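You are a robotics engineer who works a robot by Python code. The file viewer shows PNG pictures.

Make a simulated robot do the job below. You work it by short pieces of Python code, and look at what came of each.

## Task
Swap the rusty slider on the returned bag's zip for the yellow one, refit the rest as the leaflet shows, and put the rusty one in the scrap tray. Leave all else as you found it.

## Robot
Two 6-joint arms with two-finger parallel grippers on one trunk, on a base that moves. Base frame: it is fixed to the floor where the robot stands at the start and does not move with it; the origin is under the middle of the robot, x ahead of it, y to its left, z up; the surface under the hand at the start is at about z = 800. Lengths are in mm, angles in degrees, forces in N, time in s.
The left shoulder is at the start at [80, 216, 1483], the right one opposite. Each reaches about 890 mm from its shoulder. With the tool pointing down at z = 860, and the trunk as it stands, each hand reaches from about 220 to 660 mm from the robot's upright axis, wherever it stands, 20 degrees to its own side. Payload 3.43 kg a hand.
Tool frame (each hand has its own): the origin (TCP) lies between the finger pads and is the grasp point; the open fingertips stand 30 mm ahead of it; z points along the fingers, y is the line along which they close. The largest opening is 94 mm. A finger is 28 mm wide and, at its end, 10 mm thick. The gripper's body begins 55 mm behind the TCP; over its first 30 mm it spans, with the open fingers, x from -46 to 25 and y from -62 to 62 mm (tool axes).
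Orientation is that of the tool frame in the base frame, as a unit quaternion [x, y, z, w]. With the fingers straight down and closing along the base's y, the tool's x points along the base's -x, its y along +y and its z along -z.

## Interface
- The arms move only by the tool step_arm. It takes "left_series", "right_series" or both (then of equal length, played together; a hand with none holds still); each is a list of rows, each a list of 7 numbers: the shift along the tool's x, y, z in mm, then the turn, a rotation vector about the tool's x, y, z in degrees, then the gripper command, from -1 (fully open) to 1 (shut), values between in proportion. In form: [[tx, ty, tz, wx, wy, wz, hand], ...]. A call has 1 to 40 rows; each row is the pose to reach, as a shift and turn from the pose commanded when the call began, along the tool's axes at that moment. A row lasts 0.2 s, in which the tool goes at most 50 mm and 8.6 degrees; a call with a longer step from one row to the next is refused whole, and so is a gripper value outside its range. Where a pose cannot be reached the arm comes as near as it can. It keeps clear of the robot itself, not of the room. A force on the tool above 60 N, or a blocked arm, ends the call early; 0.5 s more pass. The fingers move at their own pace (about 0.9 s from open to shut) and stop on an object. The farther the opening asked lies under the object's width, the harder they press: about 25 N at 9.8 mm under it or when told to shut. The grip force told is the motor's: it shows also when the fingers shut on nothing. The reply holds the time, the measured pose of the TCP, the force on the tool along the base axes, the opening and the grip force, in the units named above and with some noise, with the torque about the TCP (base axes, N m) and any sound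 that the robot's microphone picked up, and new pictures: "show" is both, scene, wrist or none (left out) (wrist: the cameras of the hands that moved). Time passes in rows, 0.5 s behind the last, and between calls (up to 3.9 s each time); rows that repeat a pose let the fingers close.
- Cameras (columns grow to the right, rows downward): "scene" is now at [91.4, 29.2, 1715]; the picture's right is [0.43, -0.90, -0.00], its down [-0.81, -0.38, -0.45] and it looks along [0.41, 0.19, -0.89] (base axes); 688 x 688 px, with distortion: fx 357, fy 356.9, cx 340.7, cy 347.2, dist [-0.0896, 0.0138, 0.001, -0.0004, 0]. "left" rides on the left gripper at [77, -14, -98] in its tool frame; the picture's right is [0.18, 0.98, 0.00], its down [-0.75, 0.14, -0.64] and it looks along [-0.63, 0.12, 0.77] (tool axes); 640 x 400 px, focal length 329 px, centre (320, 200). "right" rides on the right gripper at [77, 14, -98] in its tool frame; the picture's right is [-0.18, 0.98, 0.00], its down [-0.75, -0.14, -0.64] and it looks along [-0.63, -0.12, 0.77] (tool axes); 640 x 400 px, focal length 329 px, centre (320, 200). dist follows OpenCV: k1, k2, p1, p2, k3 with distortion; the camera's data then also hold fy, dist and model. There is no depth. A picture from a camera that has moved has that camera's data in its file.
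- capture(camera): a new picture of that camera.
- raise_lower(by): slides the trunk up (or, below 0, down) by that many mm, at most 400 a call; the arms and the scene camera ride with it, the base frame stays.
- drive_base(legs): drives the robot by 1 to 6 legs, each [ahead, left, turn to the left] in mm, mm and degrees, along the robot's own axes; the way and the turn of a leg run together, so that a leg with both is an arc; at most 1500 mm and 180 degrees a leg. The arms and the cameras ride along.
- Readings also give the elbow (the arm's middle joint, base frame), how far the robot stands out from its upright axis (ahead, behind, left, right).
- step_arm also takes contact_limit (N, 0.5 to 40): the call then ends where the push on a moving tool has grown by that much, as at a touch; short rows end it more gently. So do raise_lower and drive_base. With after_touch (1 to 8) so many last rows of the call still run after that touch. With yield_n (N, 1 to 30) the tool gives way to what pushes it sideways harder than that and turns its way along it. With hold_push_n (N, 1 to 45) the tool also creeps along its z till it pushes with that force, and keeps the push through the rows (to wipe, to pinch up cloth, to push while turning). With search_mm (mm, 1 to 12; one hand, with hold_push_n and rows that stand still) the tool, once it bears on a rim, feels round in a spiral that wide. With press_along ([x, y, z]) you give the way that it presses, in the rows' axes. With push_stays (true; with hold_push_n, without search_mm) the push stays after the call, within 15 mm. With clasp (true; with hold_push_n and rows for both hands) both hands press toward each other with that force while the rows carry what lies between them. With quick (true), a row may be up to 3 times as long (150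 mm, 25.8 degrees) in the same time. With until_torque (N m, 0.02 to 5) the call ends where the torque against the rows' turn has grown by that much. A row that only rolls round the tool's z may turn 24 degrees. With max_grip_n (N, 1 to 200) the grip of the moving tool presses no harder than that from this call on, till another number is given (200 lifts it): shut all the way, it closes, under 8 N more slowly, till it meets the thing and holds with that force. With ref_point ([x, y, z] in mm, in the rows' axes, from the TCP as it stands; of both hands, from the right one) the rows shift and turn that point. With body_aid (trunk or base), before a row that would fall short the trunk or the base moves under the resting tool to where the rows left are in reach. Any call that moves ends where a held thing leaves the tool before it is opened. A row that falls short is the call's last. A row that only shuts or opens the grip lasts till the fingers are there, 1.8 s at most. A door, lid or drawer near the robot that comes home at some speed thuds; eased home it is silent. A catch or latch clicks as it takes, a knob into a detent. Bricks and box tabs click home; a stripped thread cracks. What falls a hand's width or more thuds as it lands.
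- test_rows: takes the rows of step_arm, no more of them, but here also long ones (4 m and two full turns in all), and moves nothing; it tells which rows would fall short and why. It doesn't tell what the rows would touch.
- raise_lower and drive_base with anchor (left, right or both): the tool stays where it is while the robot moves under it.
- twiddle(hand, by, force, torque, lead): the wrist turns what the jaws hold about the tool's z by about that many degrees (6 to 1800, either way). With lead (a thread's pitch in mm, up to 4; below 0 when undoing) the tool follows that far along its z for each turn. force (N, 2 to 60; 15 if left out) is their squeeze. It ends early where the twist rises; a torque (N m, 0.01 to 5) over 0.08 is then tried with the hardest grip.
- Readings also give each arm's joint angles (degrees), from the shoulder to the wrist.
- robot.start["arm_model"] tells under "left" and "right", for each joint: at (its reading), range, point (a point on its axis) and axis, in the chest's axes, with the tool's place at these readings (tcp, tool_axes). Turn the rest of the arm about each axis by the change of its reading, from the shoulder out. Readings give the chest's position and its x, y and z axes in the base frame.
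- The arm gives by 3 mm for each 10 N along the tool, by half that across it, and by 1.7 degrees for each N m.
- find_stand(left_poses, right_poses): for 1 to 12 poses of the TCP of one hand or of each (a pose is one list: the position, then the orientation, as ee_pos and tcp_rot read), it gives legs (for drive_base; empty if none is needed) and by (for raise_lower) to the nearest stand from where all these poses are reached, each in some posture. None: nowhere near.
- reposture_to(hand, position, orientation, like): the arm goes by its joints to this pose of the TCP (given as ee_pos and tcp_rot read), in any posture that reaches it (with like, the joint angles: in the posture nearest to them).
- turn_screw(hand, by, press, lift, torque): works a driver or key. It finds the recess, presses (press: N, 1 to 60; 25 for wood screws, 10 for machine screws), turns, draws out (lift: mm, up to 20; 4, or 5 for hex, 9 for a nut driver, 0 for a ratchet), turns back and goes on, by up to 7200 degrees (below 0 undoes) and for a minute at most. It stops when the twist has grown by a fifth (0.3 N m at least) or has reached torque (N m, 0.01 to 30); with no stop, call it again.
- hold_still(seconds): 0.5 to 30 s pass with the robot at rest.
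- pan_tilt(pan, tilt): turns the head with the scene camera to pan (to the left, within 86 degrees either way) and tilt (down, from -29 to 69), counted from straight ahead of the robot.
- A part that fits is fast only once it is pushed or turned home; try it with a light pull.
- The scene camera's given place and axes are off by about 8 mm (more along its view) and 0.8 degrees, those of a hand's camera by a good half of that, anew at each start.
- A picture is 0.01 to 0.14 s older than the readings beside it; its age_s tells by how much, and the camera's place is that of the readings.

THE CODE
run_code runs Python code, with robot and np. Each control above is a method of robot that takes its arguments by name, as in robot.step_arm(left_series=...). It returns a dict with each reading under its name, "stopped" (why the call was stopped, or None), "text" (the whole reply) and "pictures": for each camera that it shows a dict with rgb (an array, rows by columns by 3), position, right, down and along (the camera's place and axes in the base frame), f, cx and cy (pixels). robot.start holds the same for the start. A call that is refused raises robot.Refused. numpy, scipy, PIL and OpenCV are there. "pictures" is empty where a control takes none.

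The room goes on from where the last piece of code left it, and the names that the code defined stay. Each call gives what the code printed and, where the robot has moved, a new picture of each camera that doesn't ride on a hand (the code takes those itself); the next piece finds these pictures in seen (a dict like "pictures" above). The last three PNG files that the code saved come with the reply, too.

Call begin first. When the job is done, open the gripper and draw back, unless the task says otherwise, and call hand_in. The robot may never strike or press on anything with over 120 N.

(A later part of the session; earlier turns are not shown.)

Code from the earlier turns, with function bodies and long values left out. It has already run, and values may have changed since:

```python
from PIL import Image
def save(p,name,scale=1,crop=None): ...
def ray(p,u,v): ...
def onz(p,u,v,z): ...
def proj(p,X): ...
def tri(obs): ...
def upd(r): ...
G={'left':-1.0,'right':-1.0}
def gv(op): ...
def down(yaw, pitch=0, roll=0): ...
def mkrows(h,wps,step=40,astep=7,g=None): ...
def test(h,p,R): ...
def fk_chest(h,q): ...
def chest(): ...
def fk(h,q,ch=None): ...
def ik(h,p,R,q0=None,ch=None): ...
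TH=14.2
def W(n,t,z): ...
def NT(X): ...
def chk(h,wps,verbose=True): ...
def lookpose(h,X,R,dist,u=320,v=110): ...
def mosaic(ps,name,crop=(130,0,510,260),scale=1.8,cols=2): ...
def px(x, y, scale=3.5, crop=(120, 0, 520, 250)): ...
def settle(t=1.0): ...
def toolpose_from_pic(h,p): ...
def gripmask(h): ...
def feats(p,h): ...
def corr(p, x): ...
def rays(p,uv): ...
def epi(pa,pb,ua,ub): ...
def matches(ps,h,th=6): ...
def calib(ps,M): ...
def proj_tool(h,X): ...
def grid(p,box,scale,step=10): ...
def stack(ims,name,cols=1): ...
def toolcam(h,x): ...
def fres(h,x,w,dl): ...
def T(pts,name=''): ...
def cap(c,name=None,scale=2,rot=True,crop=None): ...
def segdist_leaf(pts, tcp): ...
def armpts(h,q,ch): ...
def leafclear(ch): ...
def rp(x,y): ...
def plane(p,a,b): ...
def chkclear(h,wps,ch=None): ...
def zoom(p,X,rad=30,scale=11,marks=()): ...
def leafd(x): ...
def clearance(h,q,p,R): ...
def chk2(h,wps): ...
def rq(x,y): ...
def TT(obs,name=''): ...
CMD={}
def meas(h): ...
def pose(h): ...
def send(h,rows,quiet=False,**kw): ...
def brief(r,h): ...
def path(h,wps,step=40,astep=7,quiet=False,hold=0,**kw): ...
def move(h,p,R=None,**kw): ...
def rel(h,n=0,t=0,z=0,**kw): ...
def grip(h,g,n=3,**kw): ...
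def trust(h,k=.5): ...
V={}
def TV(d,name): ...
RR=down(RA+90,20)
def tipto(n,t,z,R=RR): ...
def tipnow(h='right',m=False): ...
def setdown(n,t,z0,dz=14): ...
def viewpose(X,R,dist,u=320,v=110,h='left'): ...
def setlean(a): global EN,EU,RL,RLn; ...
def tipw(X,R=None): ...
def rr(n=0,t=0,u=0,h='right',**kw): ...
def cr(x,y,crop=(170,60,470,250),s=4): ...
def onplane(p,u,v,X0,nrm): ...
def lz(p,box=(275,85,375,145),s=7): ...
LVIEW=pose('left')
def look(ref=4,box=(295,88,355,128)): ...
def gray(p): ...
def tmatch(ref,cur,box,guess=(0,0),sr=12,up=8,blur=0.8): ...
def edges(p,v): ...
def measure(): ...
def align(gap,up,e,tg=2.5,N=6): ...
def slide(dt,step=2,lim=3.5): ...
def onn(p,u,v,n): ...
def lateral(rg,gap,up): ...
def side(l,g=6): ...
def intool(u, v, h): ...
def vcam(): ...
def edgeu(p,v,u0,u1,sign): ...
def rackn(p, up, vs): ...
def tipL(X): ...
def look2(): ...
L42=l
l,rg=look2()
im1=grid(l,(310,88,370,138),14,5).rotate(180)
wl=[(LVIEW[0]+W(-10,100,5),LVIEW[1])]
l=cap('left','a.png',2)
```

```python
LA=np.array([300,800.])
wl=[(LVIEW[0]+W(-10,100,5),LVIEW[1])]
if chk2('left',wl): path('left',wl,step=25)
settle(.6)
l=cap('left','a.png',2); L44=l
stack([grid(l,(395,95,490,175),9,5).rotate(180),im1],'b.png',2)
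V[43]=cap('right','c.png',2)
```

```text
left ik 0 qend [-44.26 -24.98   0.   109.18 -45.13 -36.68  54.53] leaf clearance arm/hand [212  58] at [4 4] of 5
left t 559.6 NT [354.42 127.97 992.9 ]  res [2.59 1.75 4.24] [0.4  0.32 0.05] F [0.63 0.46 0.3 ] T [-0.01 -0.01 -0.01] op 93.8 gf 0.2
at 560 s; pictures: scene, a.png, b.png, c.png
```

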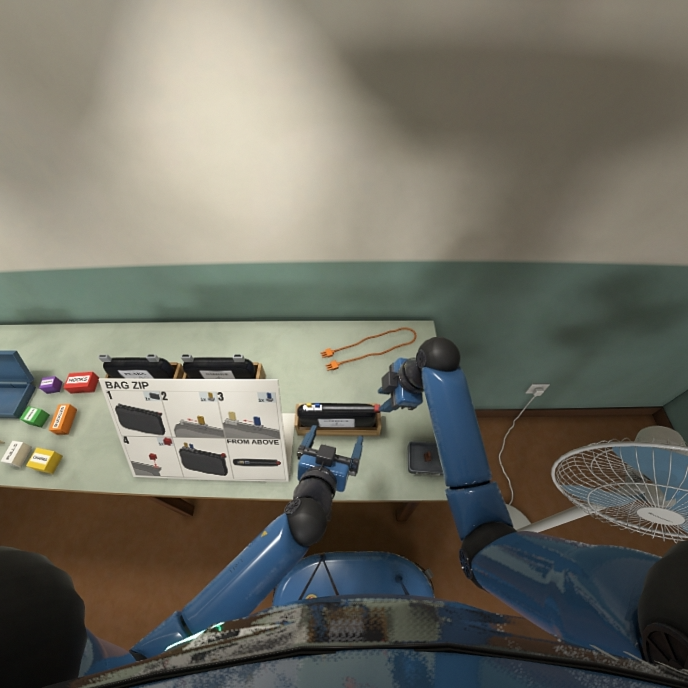

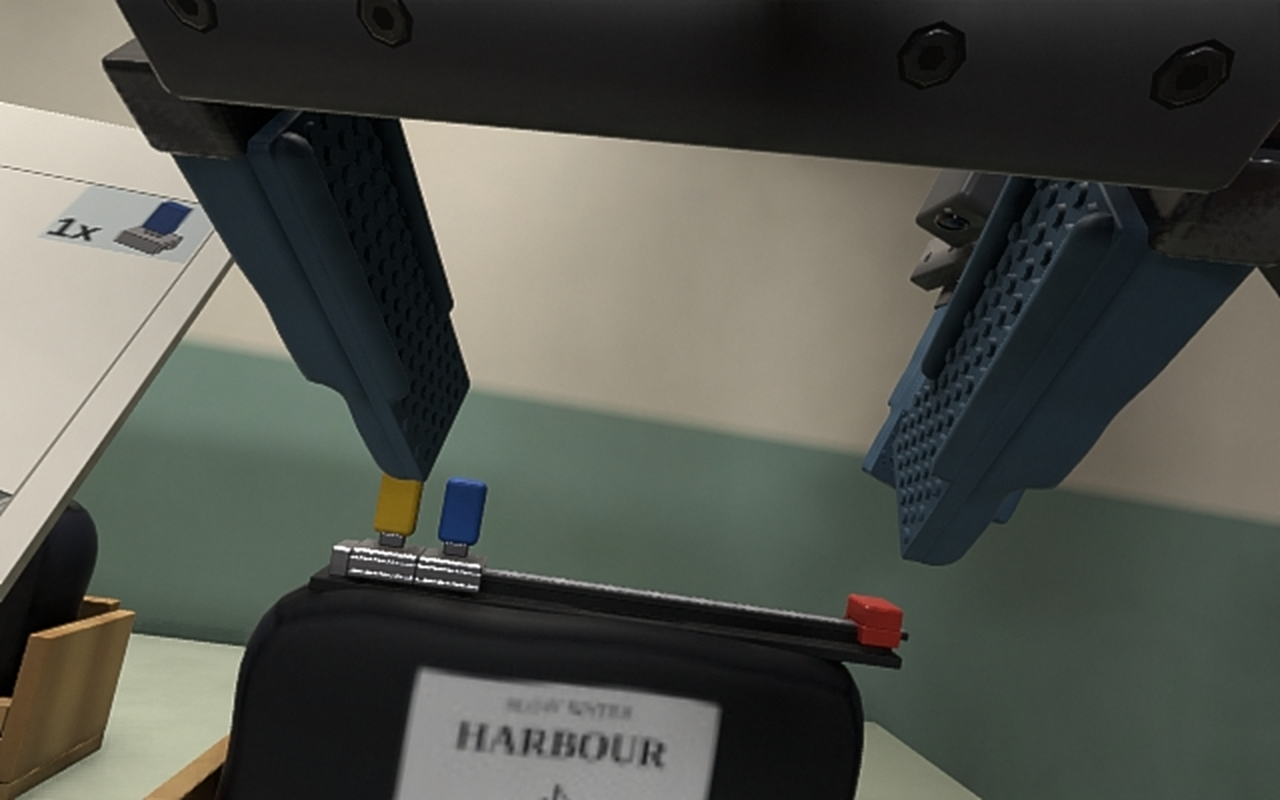

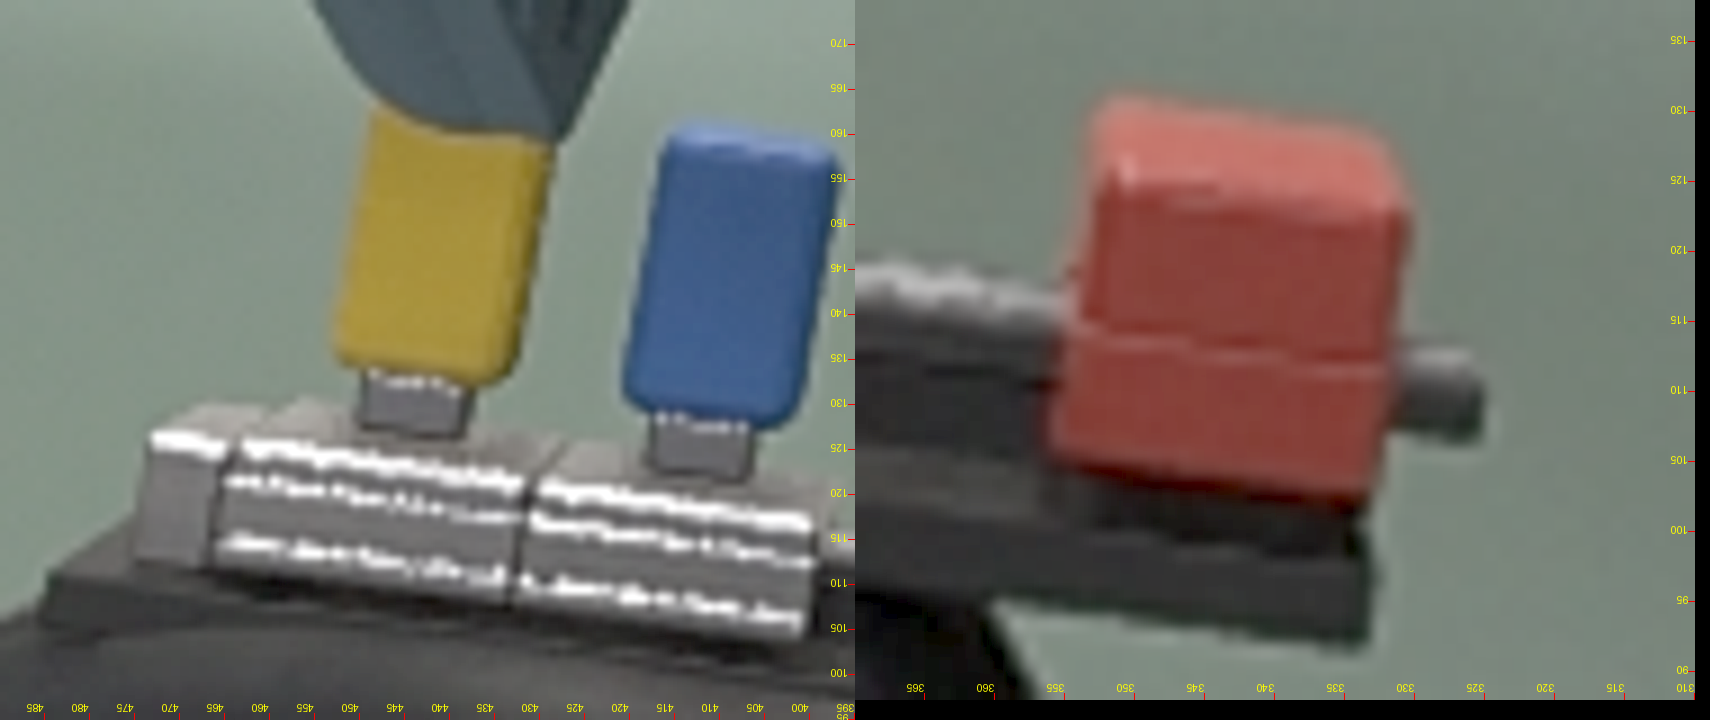

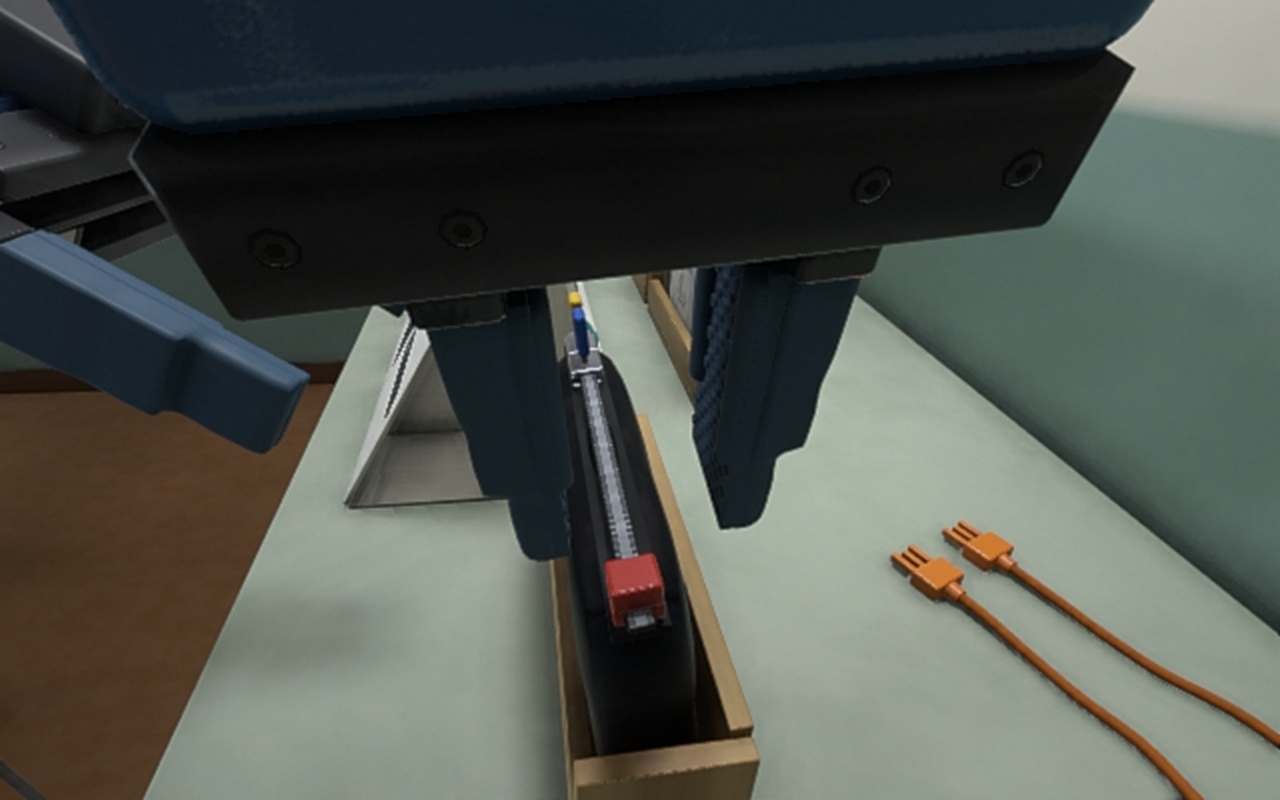

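```python
G['right']=-1
wr=[(tipto(450,-30,1030),RR),(tipto(385,-90,1000),RR)]
if chk2('right',wr): path('right',wr,step=25,hold=2)
settle(.6); V[44]=cap('right','c.png',2)
wl=[(W(290,150,1030),LVIEW[1]),(W(250,330,1060),down(TH-5,60))]
if chk2('left',wl): path('left',wl,step=25,hold=2)
settle(.6); L45=cap('left','a.png',2)
s=robot.capture(camera='scene')['pictures']['scene']
Image.fromarray(s['rgb']).crop((90,360,470,500)).resize((1900,700),Image.BICUBIC).save('b.png')
```

```text
right ik 0 qend [   7.7    -0.52    0.    111.32   21.47 -111.72  -88.59] leaf clearance arm/hand [295 222] at [0 0] of 7
right t 562.1 NT [ 385.3   -99.35 1028.  ]  res [ 0.52  0.91 -0.19] [ 0.33 -0.05  0.16] F [-0.18 -0.35  0.05] T [-0.02  0.01  0.01] op 94.1 gf 0.0
left ik 0 qend [ 52.92 -51.03   0.   132.2   59.99 -57.92 -81.17] leaf clearance arm/hand [229  62] at [0 0] of 12
left t 565.5 NT [ 260.88  292.75 1056.8 ]  F [-0.05  0.63 -0.9 ] T [-0.01 -0.01  0.  ] op 93.8 gf 0.0
  > left hand out of reach, approached as far as the arm can: row 11 (row 11: the arm would meet the robot's body; short by 15.0 mm and 1.0 degrees)
at 566 s; pictures: scene, c.png, a.png, b.png
```

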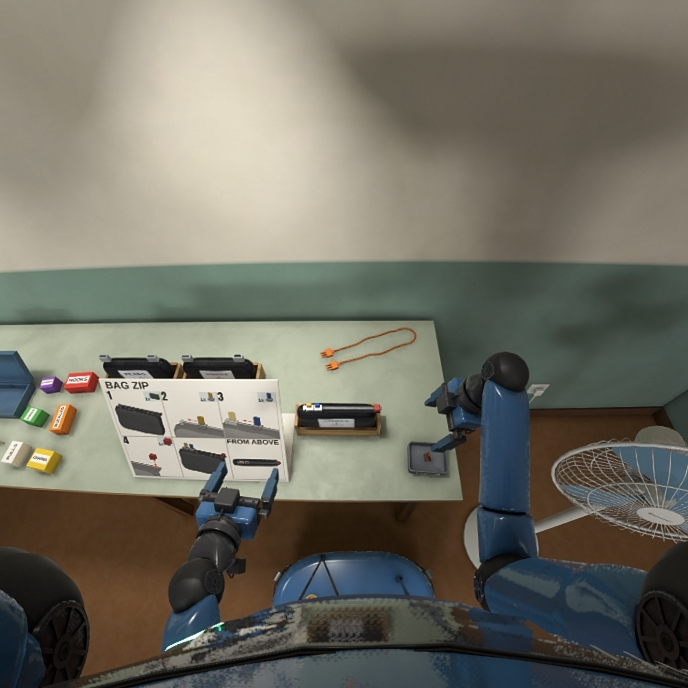

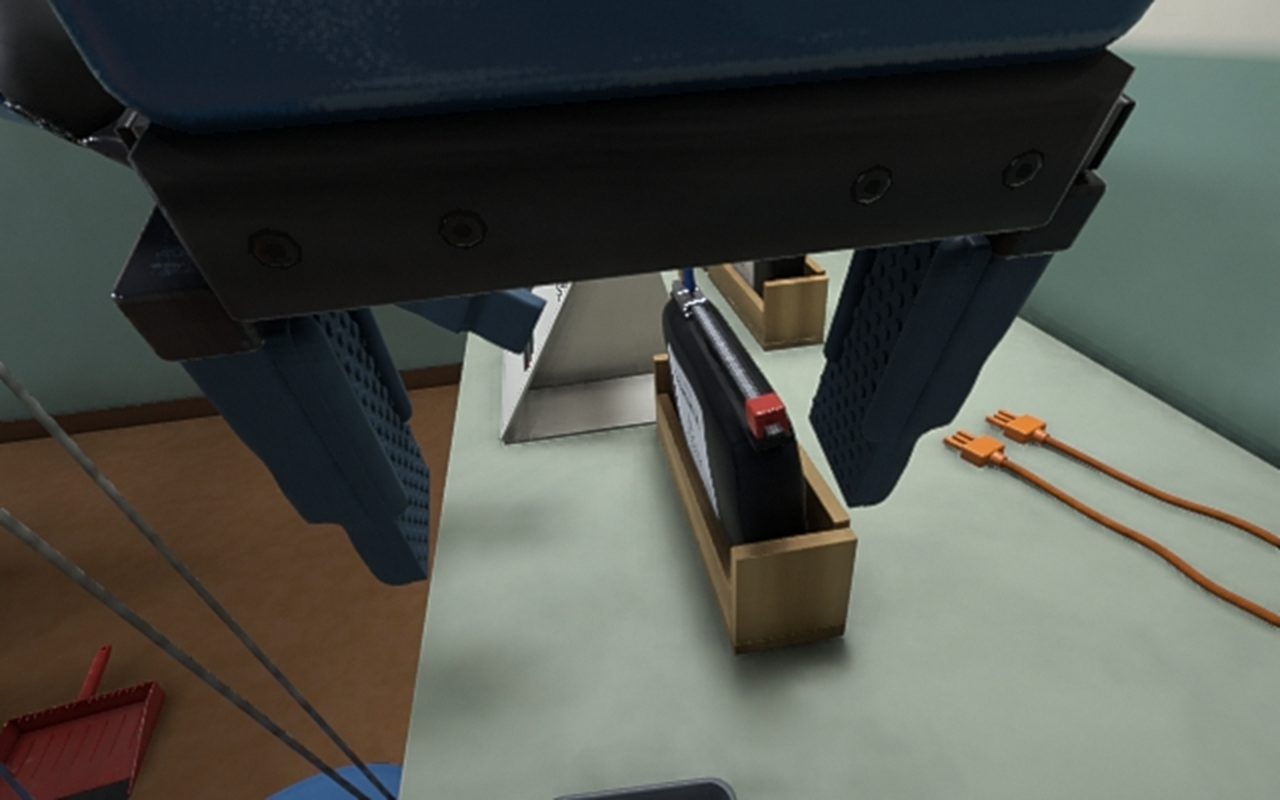

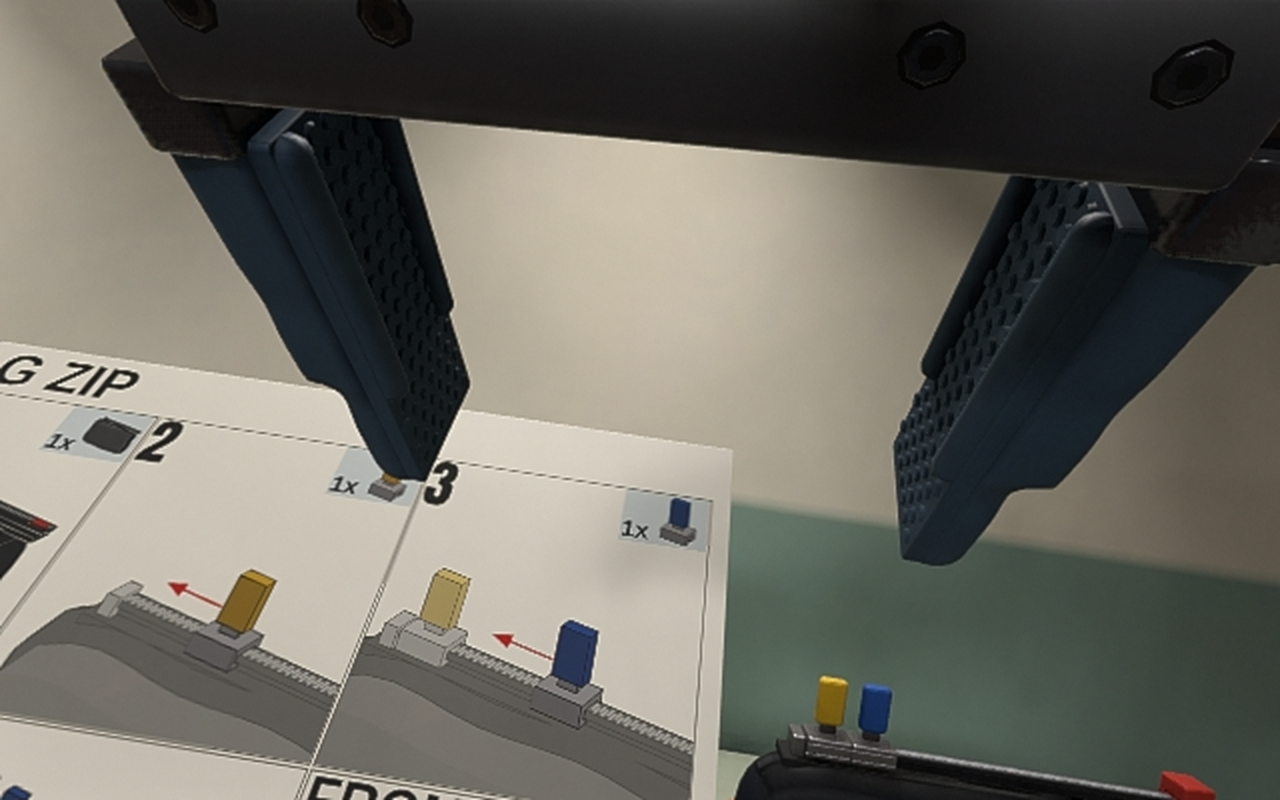

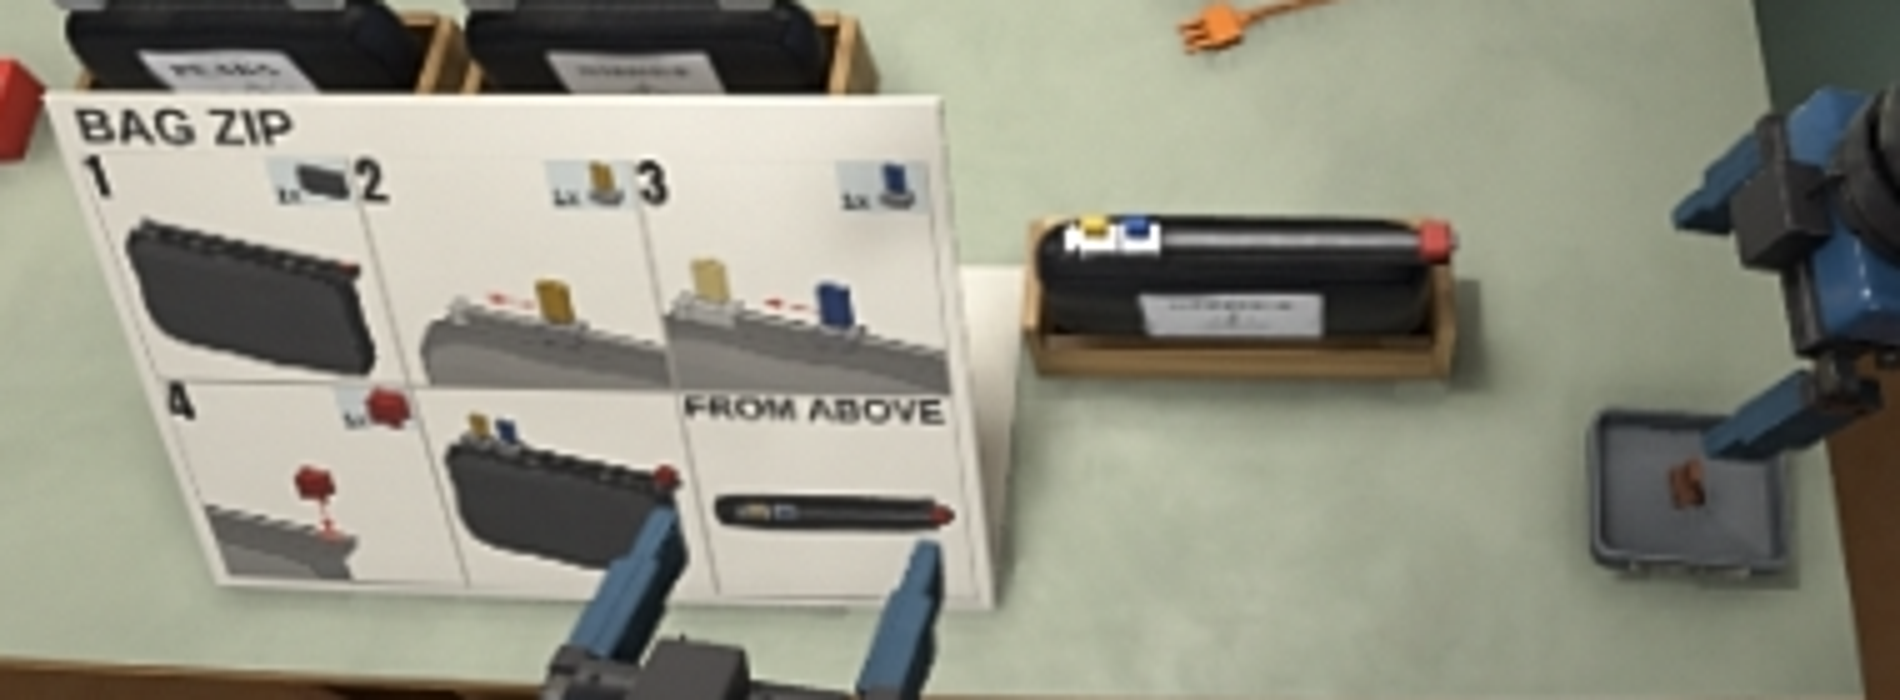

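```python
wl=[(W(275,215,1050),down(TH-10,60))]
if chk2('left',wl): path('left',wl,step=20,hold=2)
wr=[(tipto(385,-100,1050),RR)]
if chk2('right',wr): path('right',wr,step=25,hold=2)
settle(1); l1=cap('left')
r=settle(10); l2=cap('left','a.png',2)
brief(r,'left'); brief(r,'right')
X=W(465,178,945)
stack([zoom(l1,X,35,11).rotate(180),zoom(l2,X,35,11).rotate(180)],'b.png',2)
```

```text
left ik 0 qend [-46.04 -44.68   0.   128.97 -49.95 -41.72  61.64] leaf clearance arm/hand [306 115] at [3 3] of 4
left t 567.9 NT [ 271.48  216.83 1052.8 ]  res [-3.52  1.83  2.8 ] [ 0.19 -0.1   0.02] F [ 0.23 -0.07 -0.24] T [ 0.02 -0.   -0.01] op 93.8 gf 0.2
right ik 23.0 qend [   8.57    0.06    0.    117.29   22.7  -115.    -86.65] leaf clearance arm/hand [393 313] at [0 0] of 3
left t 578.9 NT [ 272.28  216.32 1052.  ]  res [-2.72  1.32  2.  ] [ 0.09 -0.08 -0.03] F [-0.03  0.05  0.04] T [ 0.01 -0.03  0.01] op 93.8 gf 0.0
right t 578.9 NT [ 387.    -99.16 1027.9 ]  res [ 2.22  1.09 -0.29] [0.25 0.01 0.33] F [-0.03  0.06  0.1 ] T [0.01 0.01 0.  ] op 94.1 gf 0.1
at 579 s; pictures: scene, a.png, b.png
```

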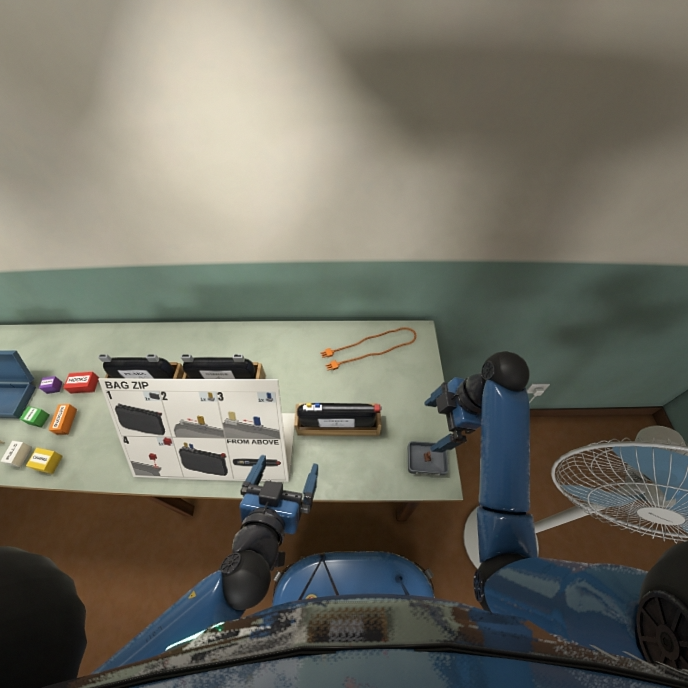

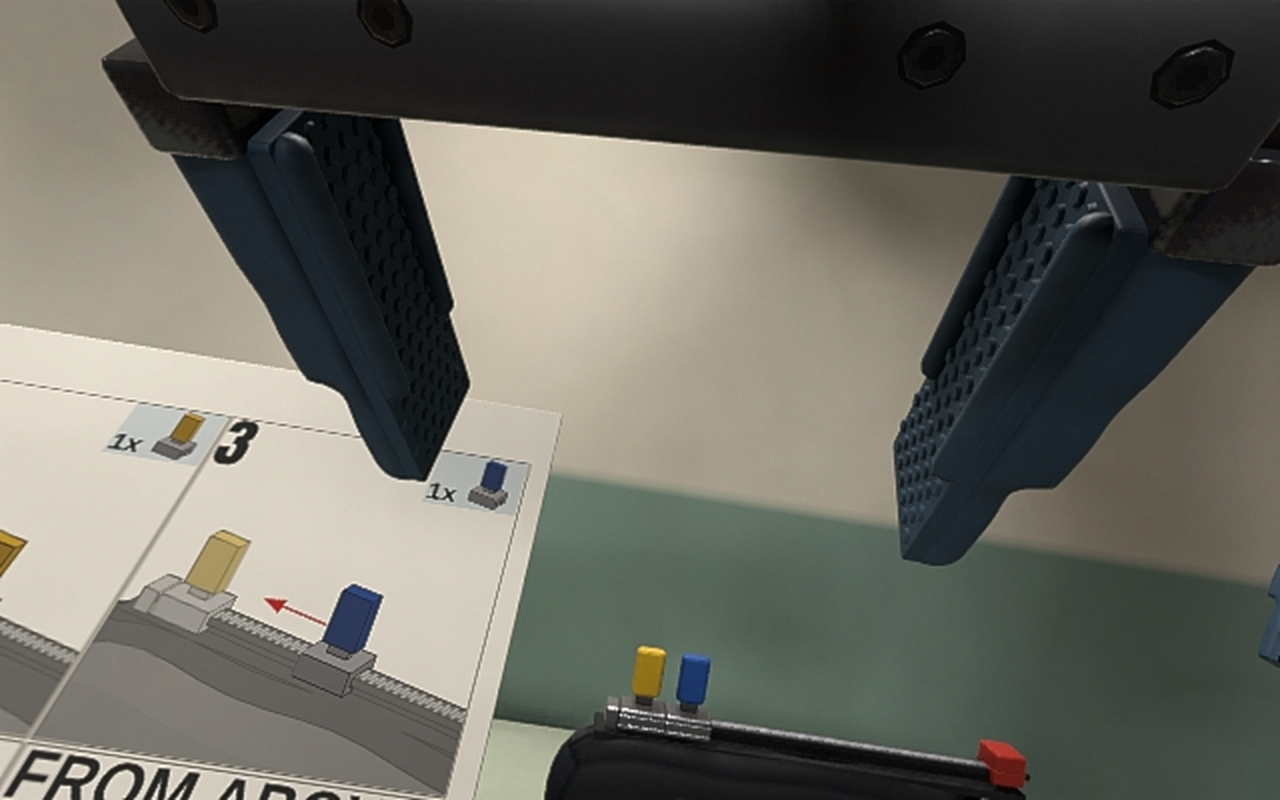

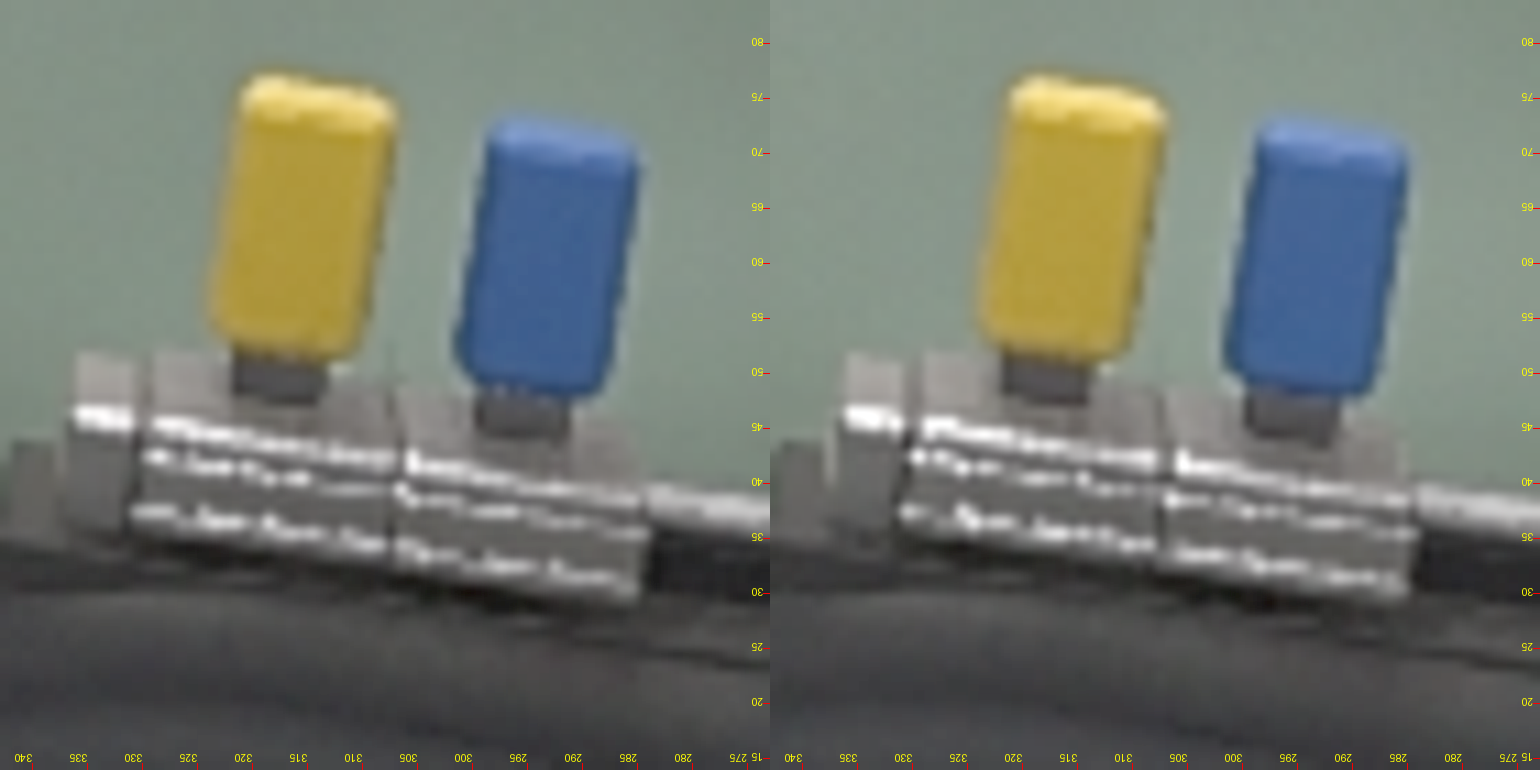

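Request:
hand_in()

```text
Handed in.
```

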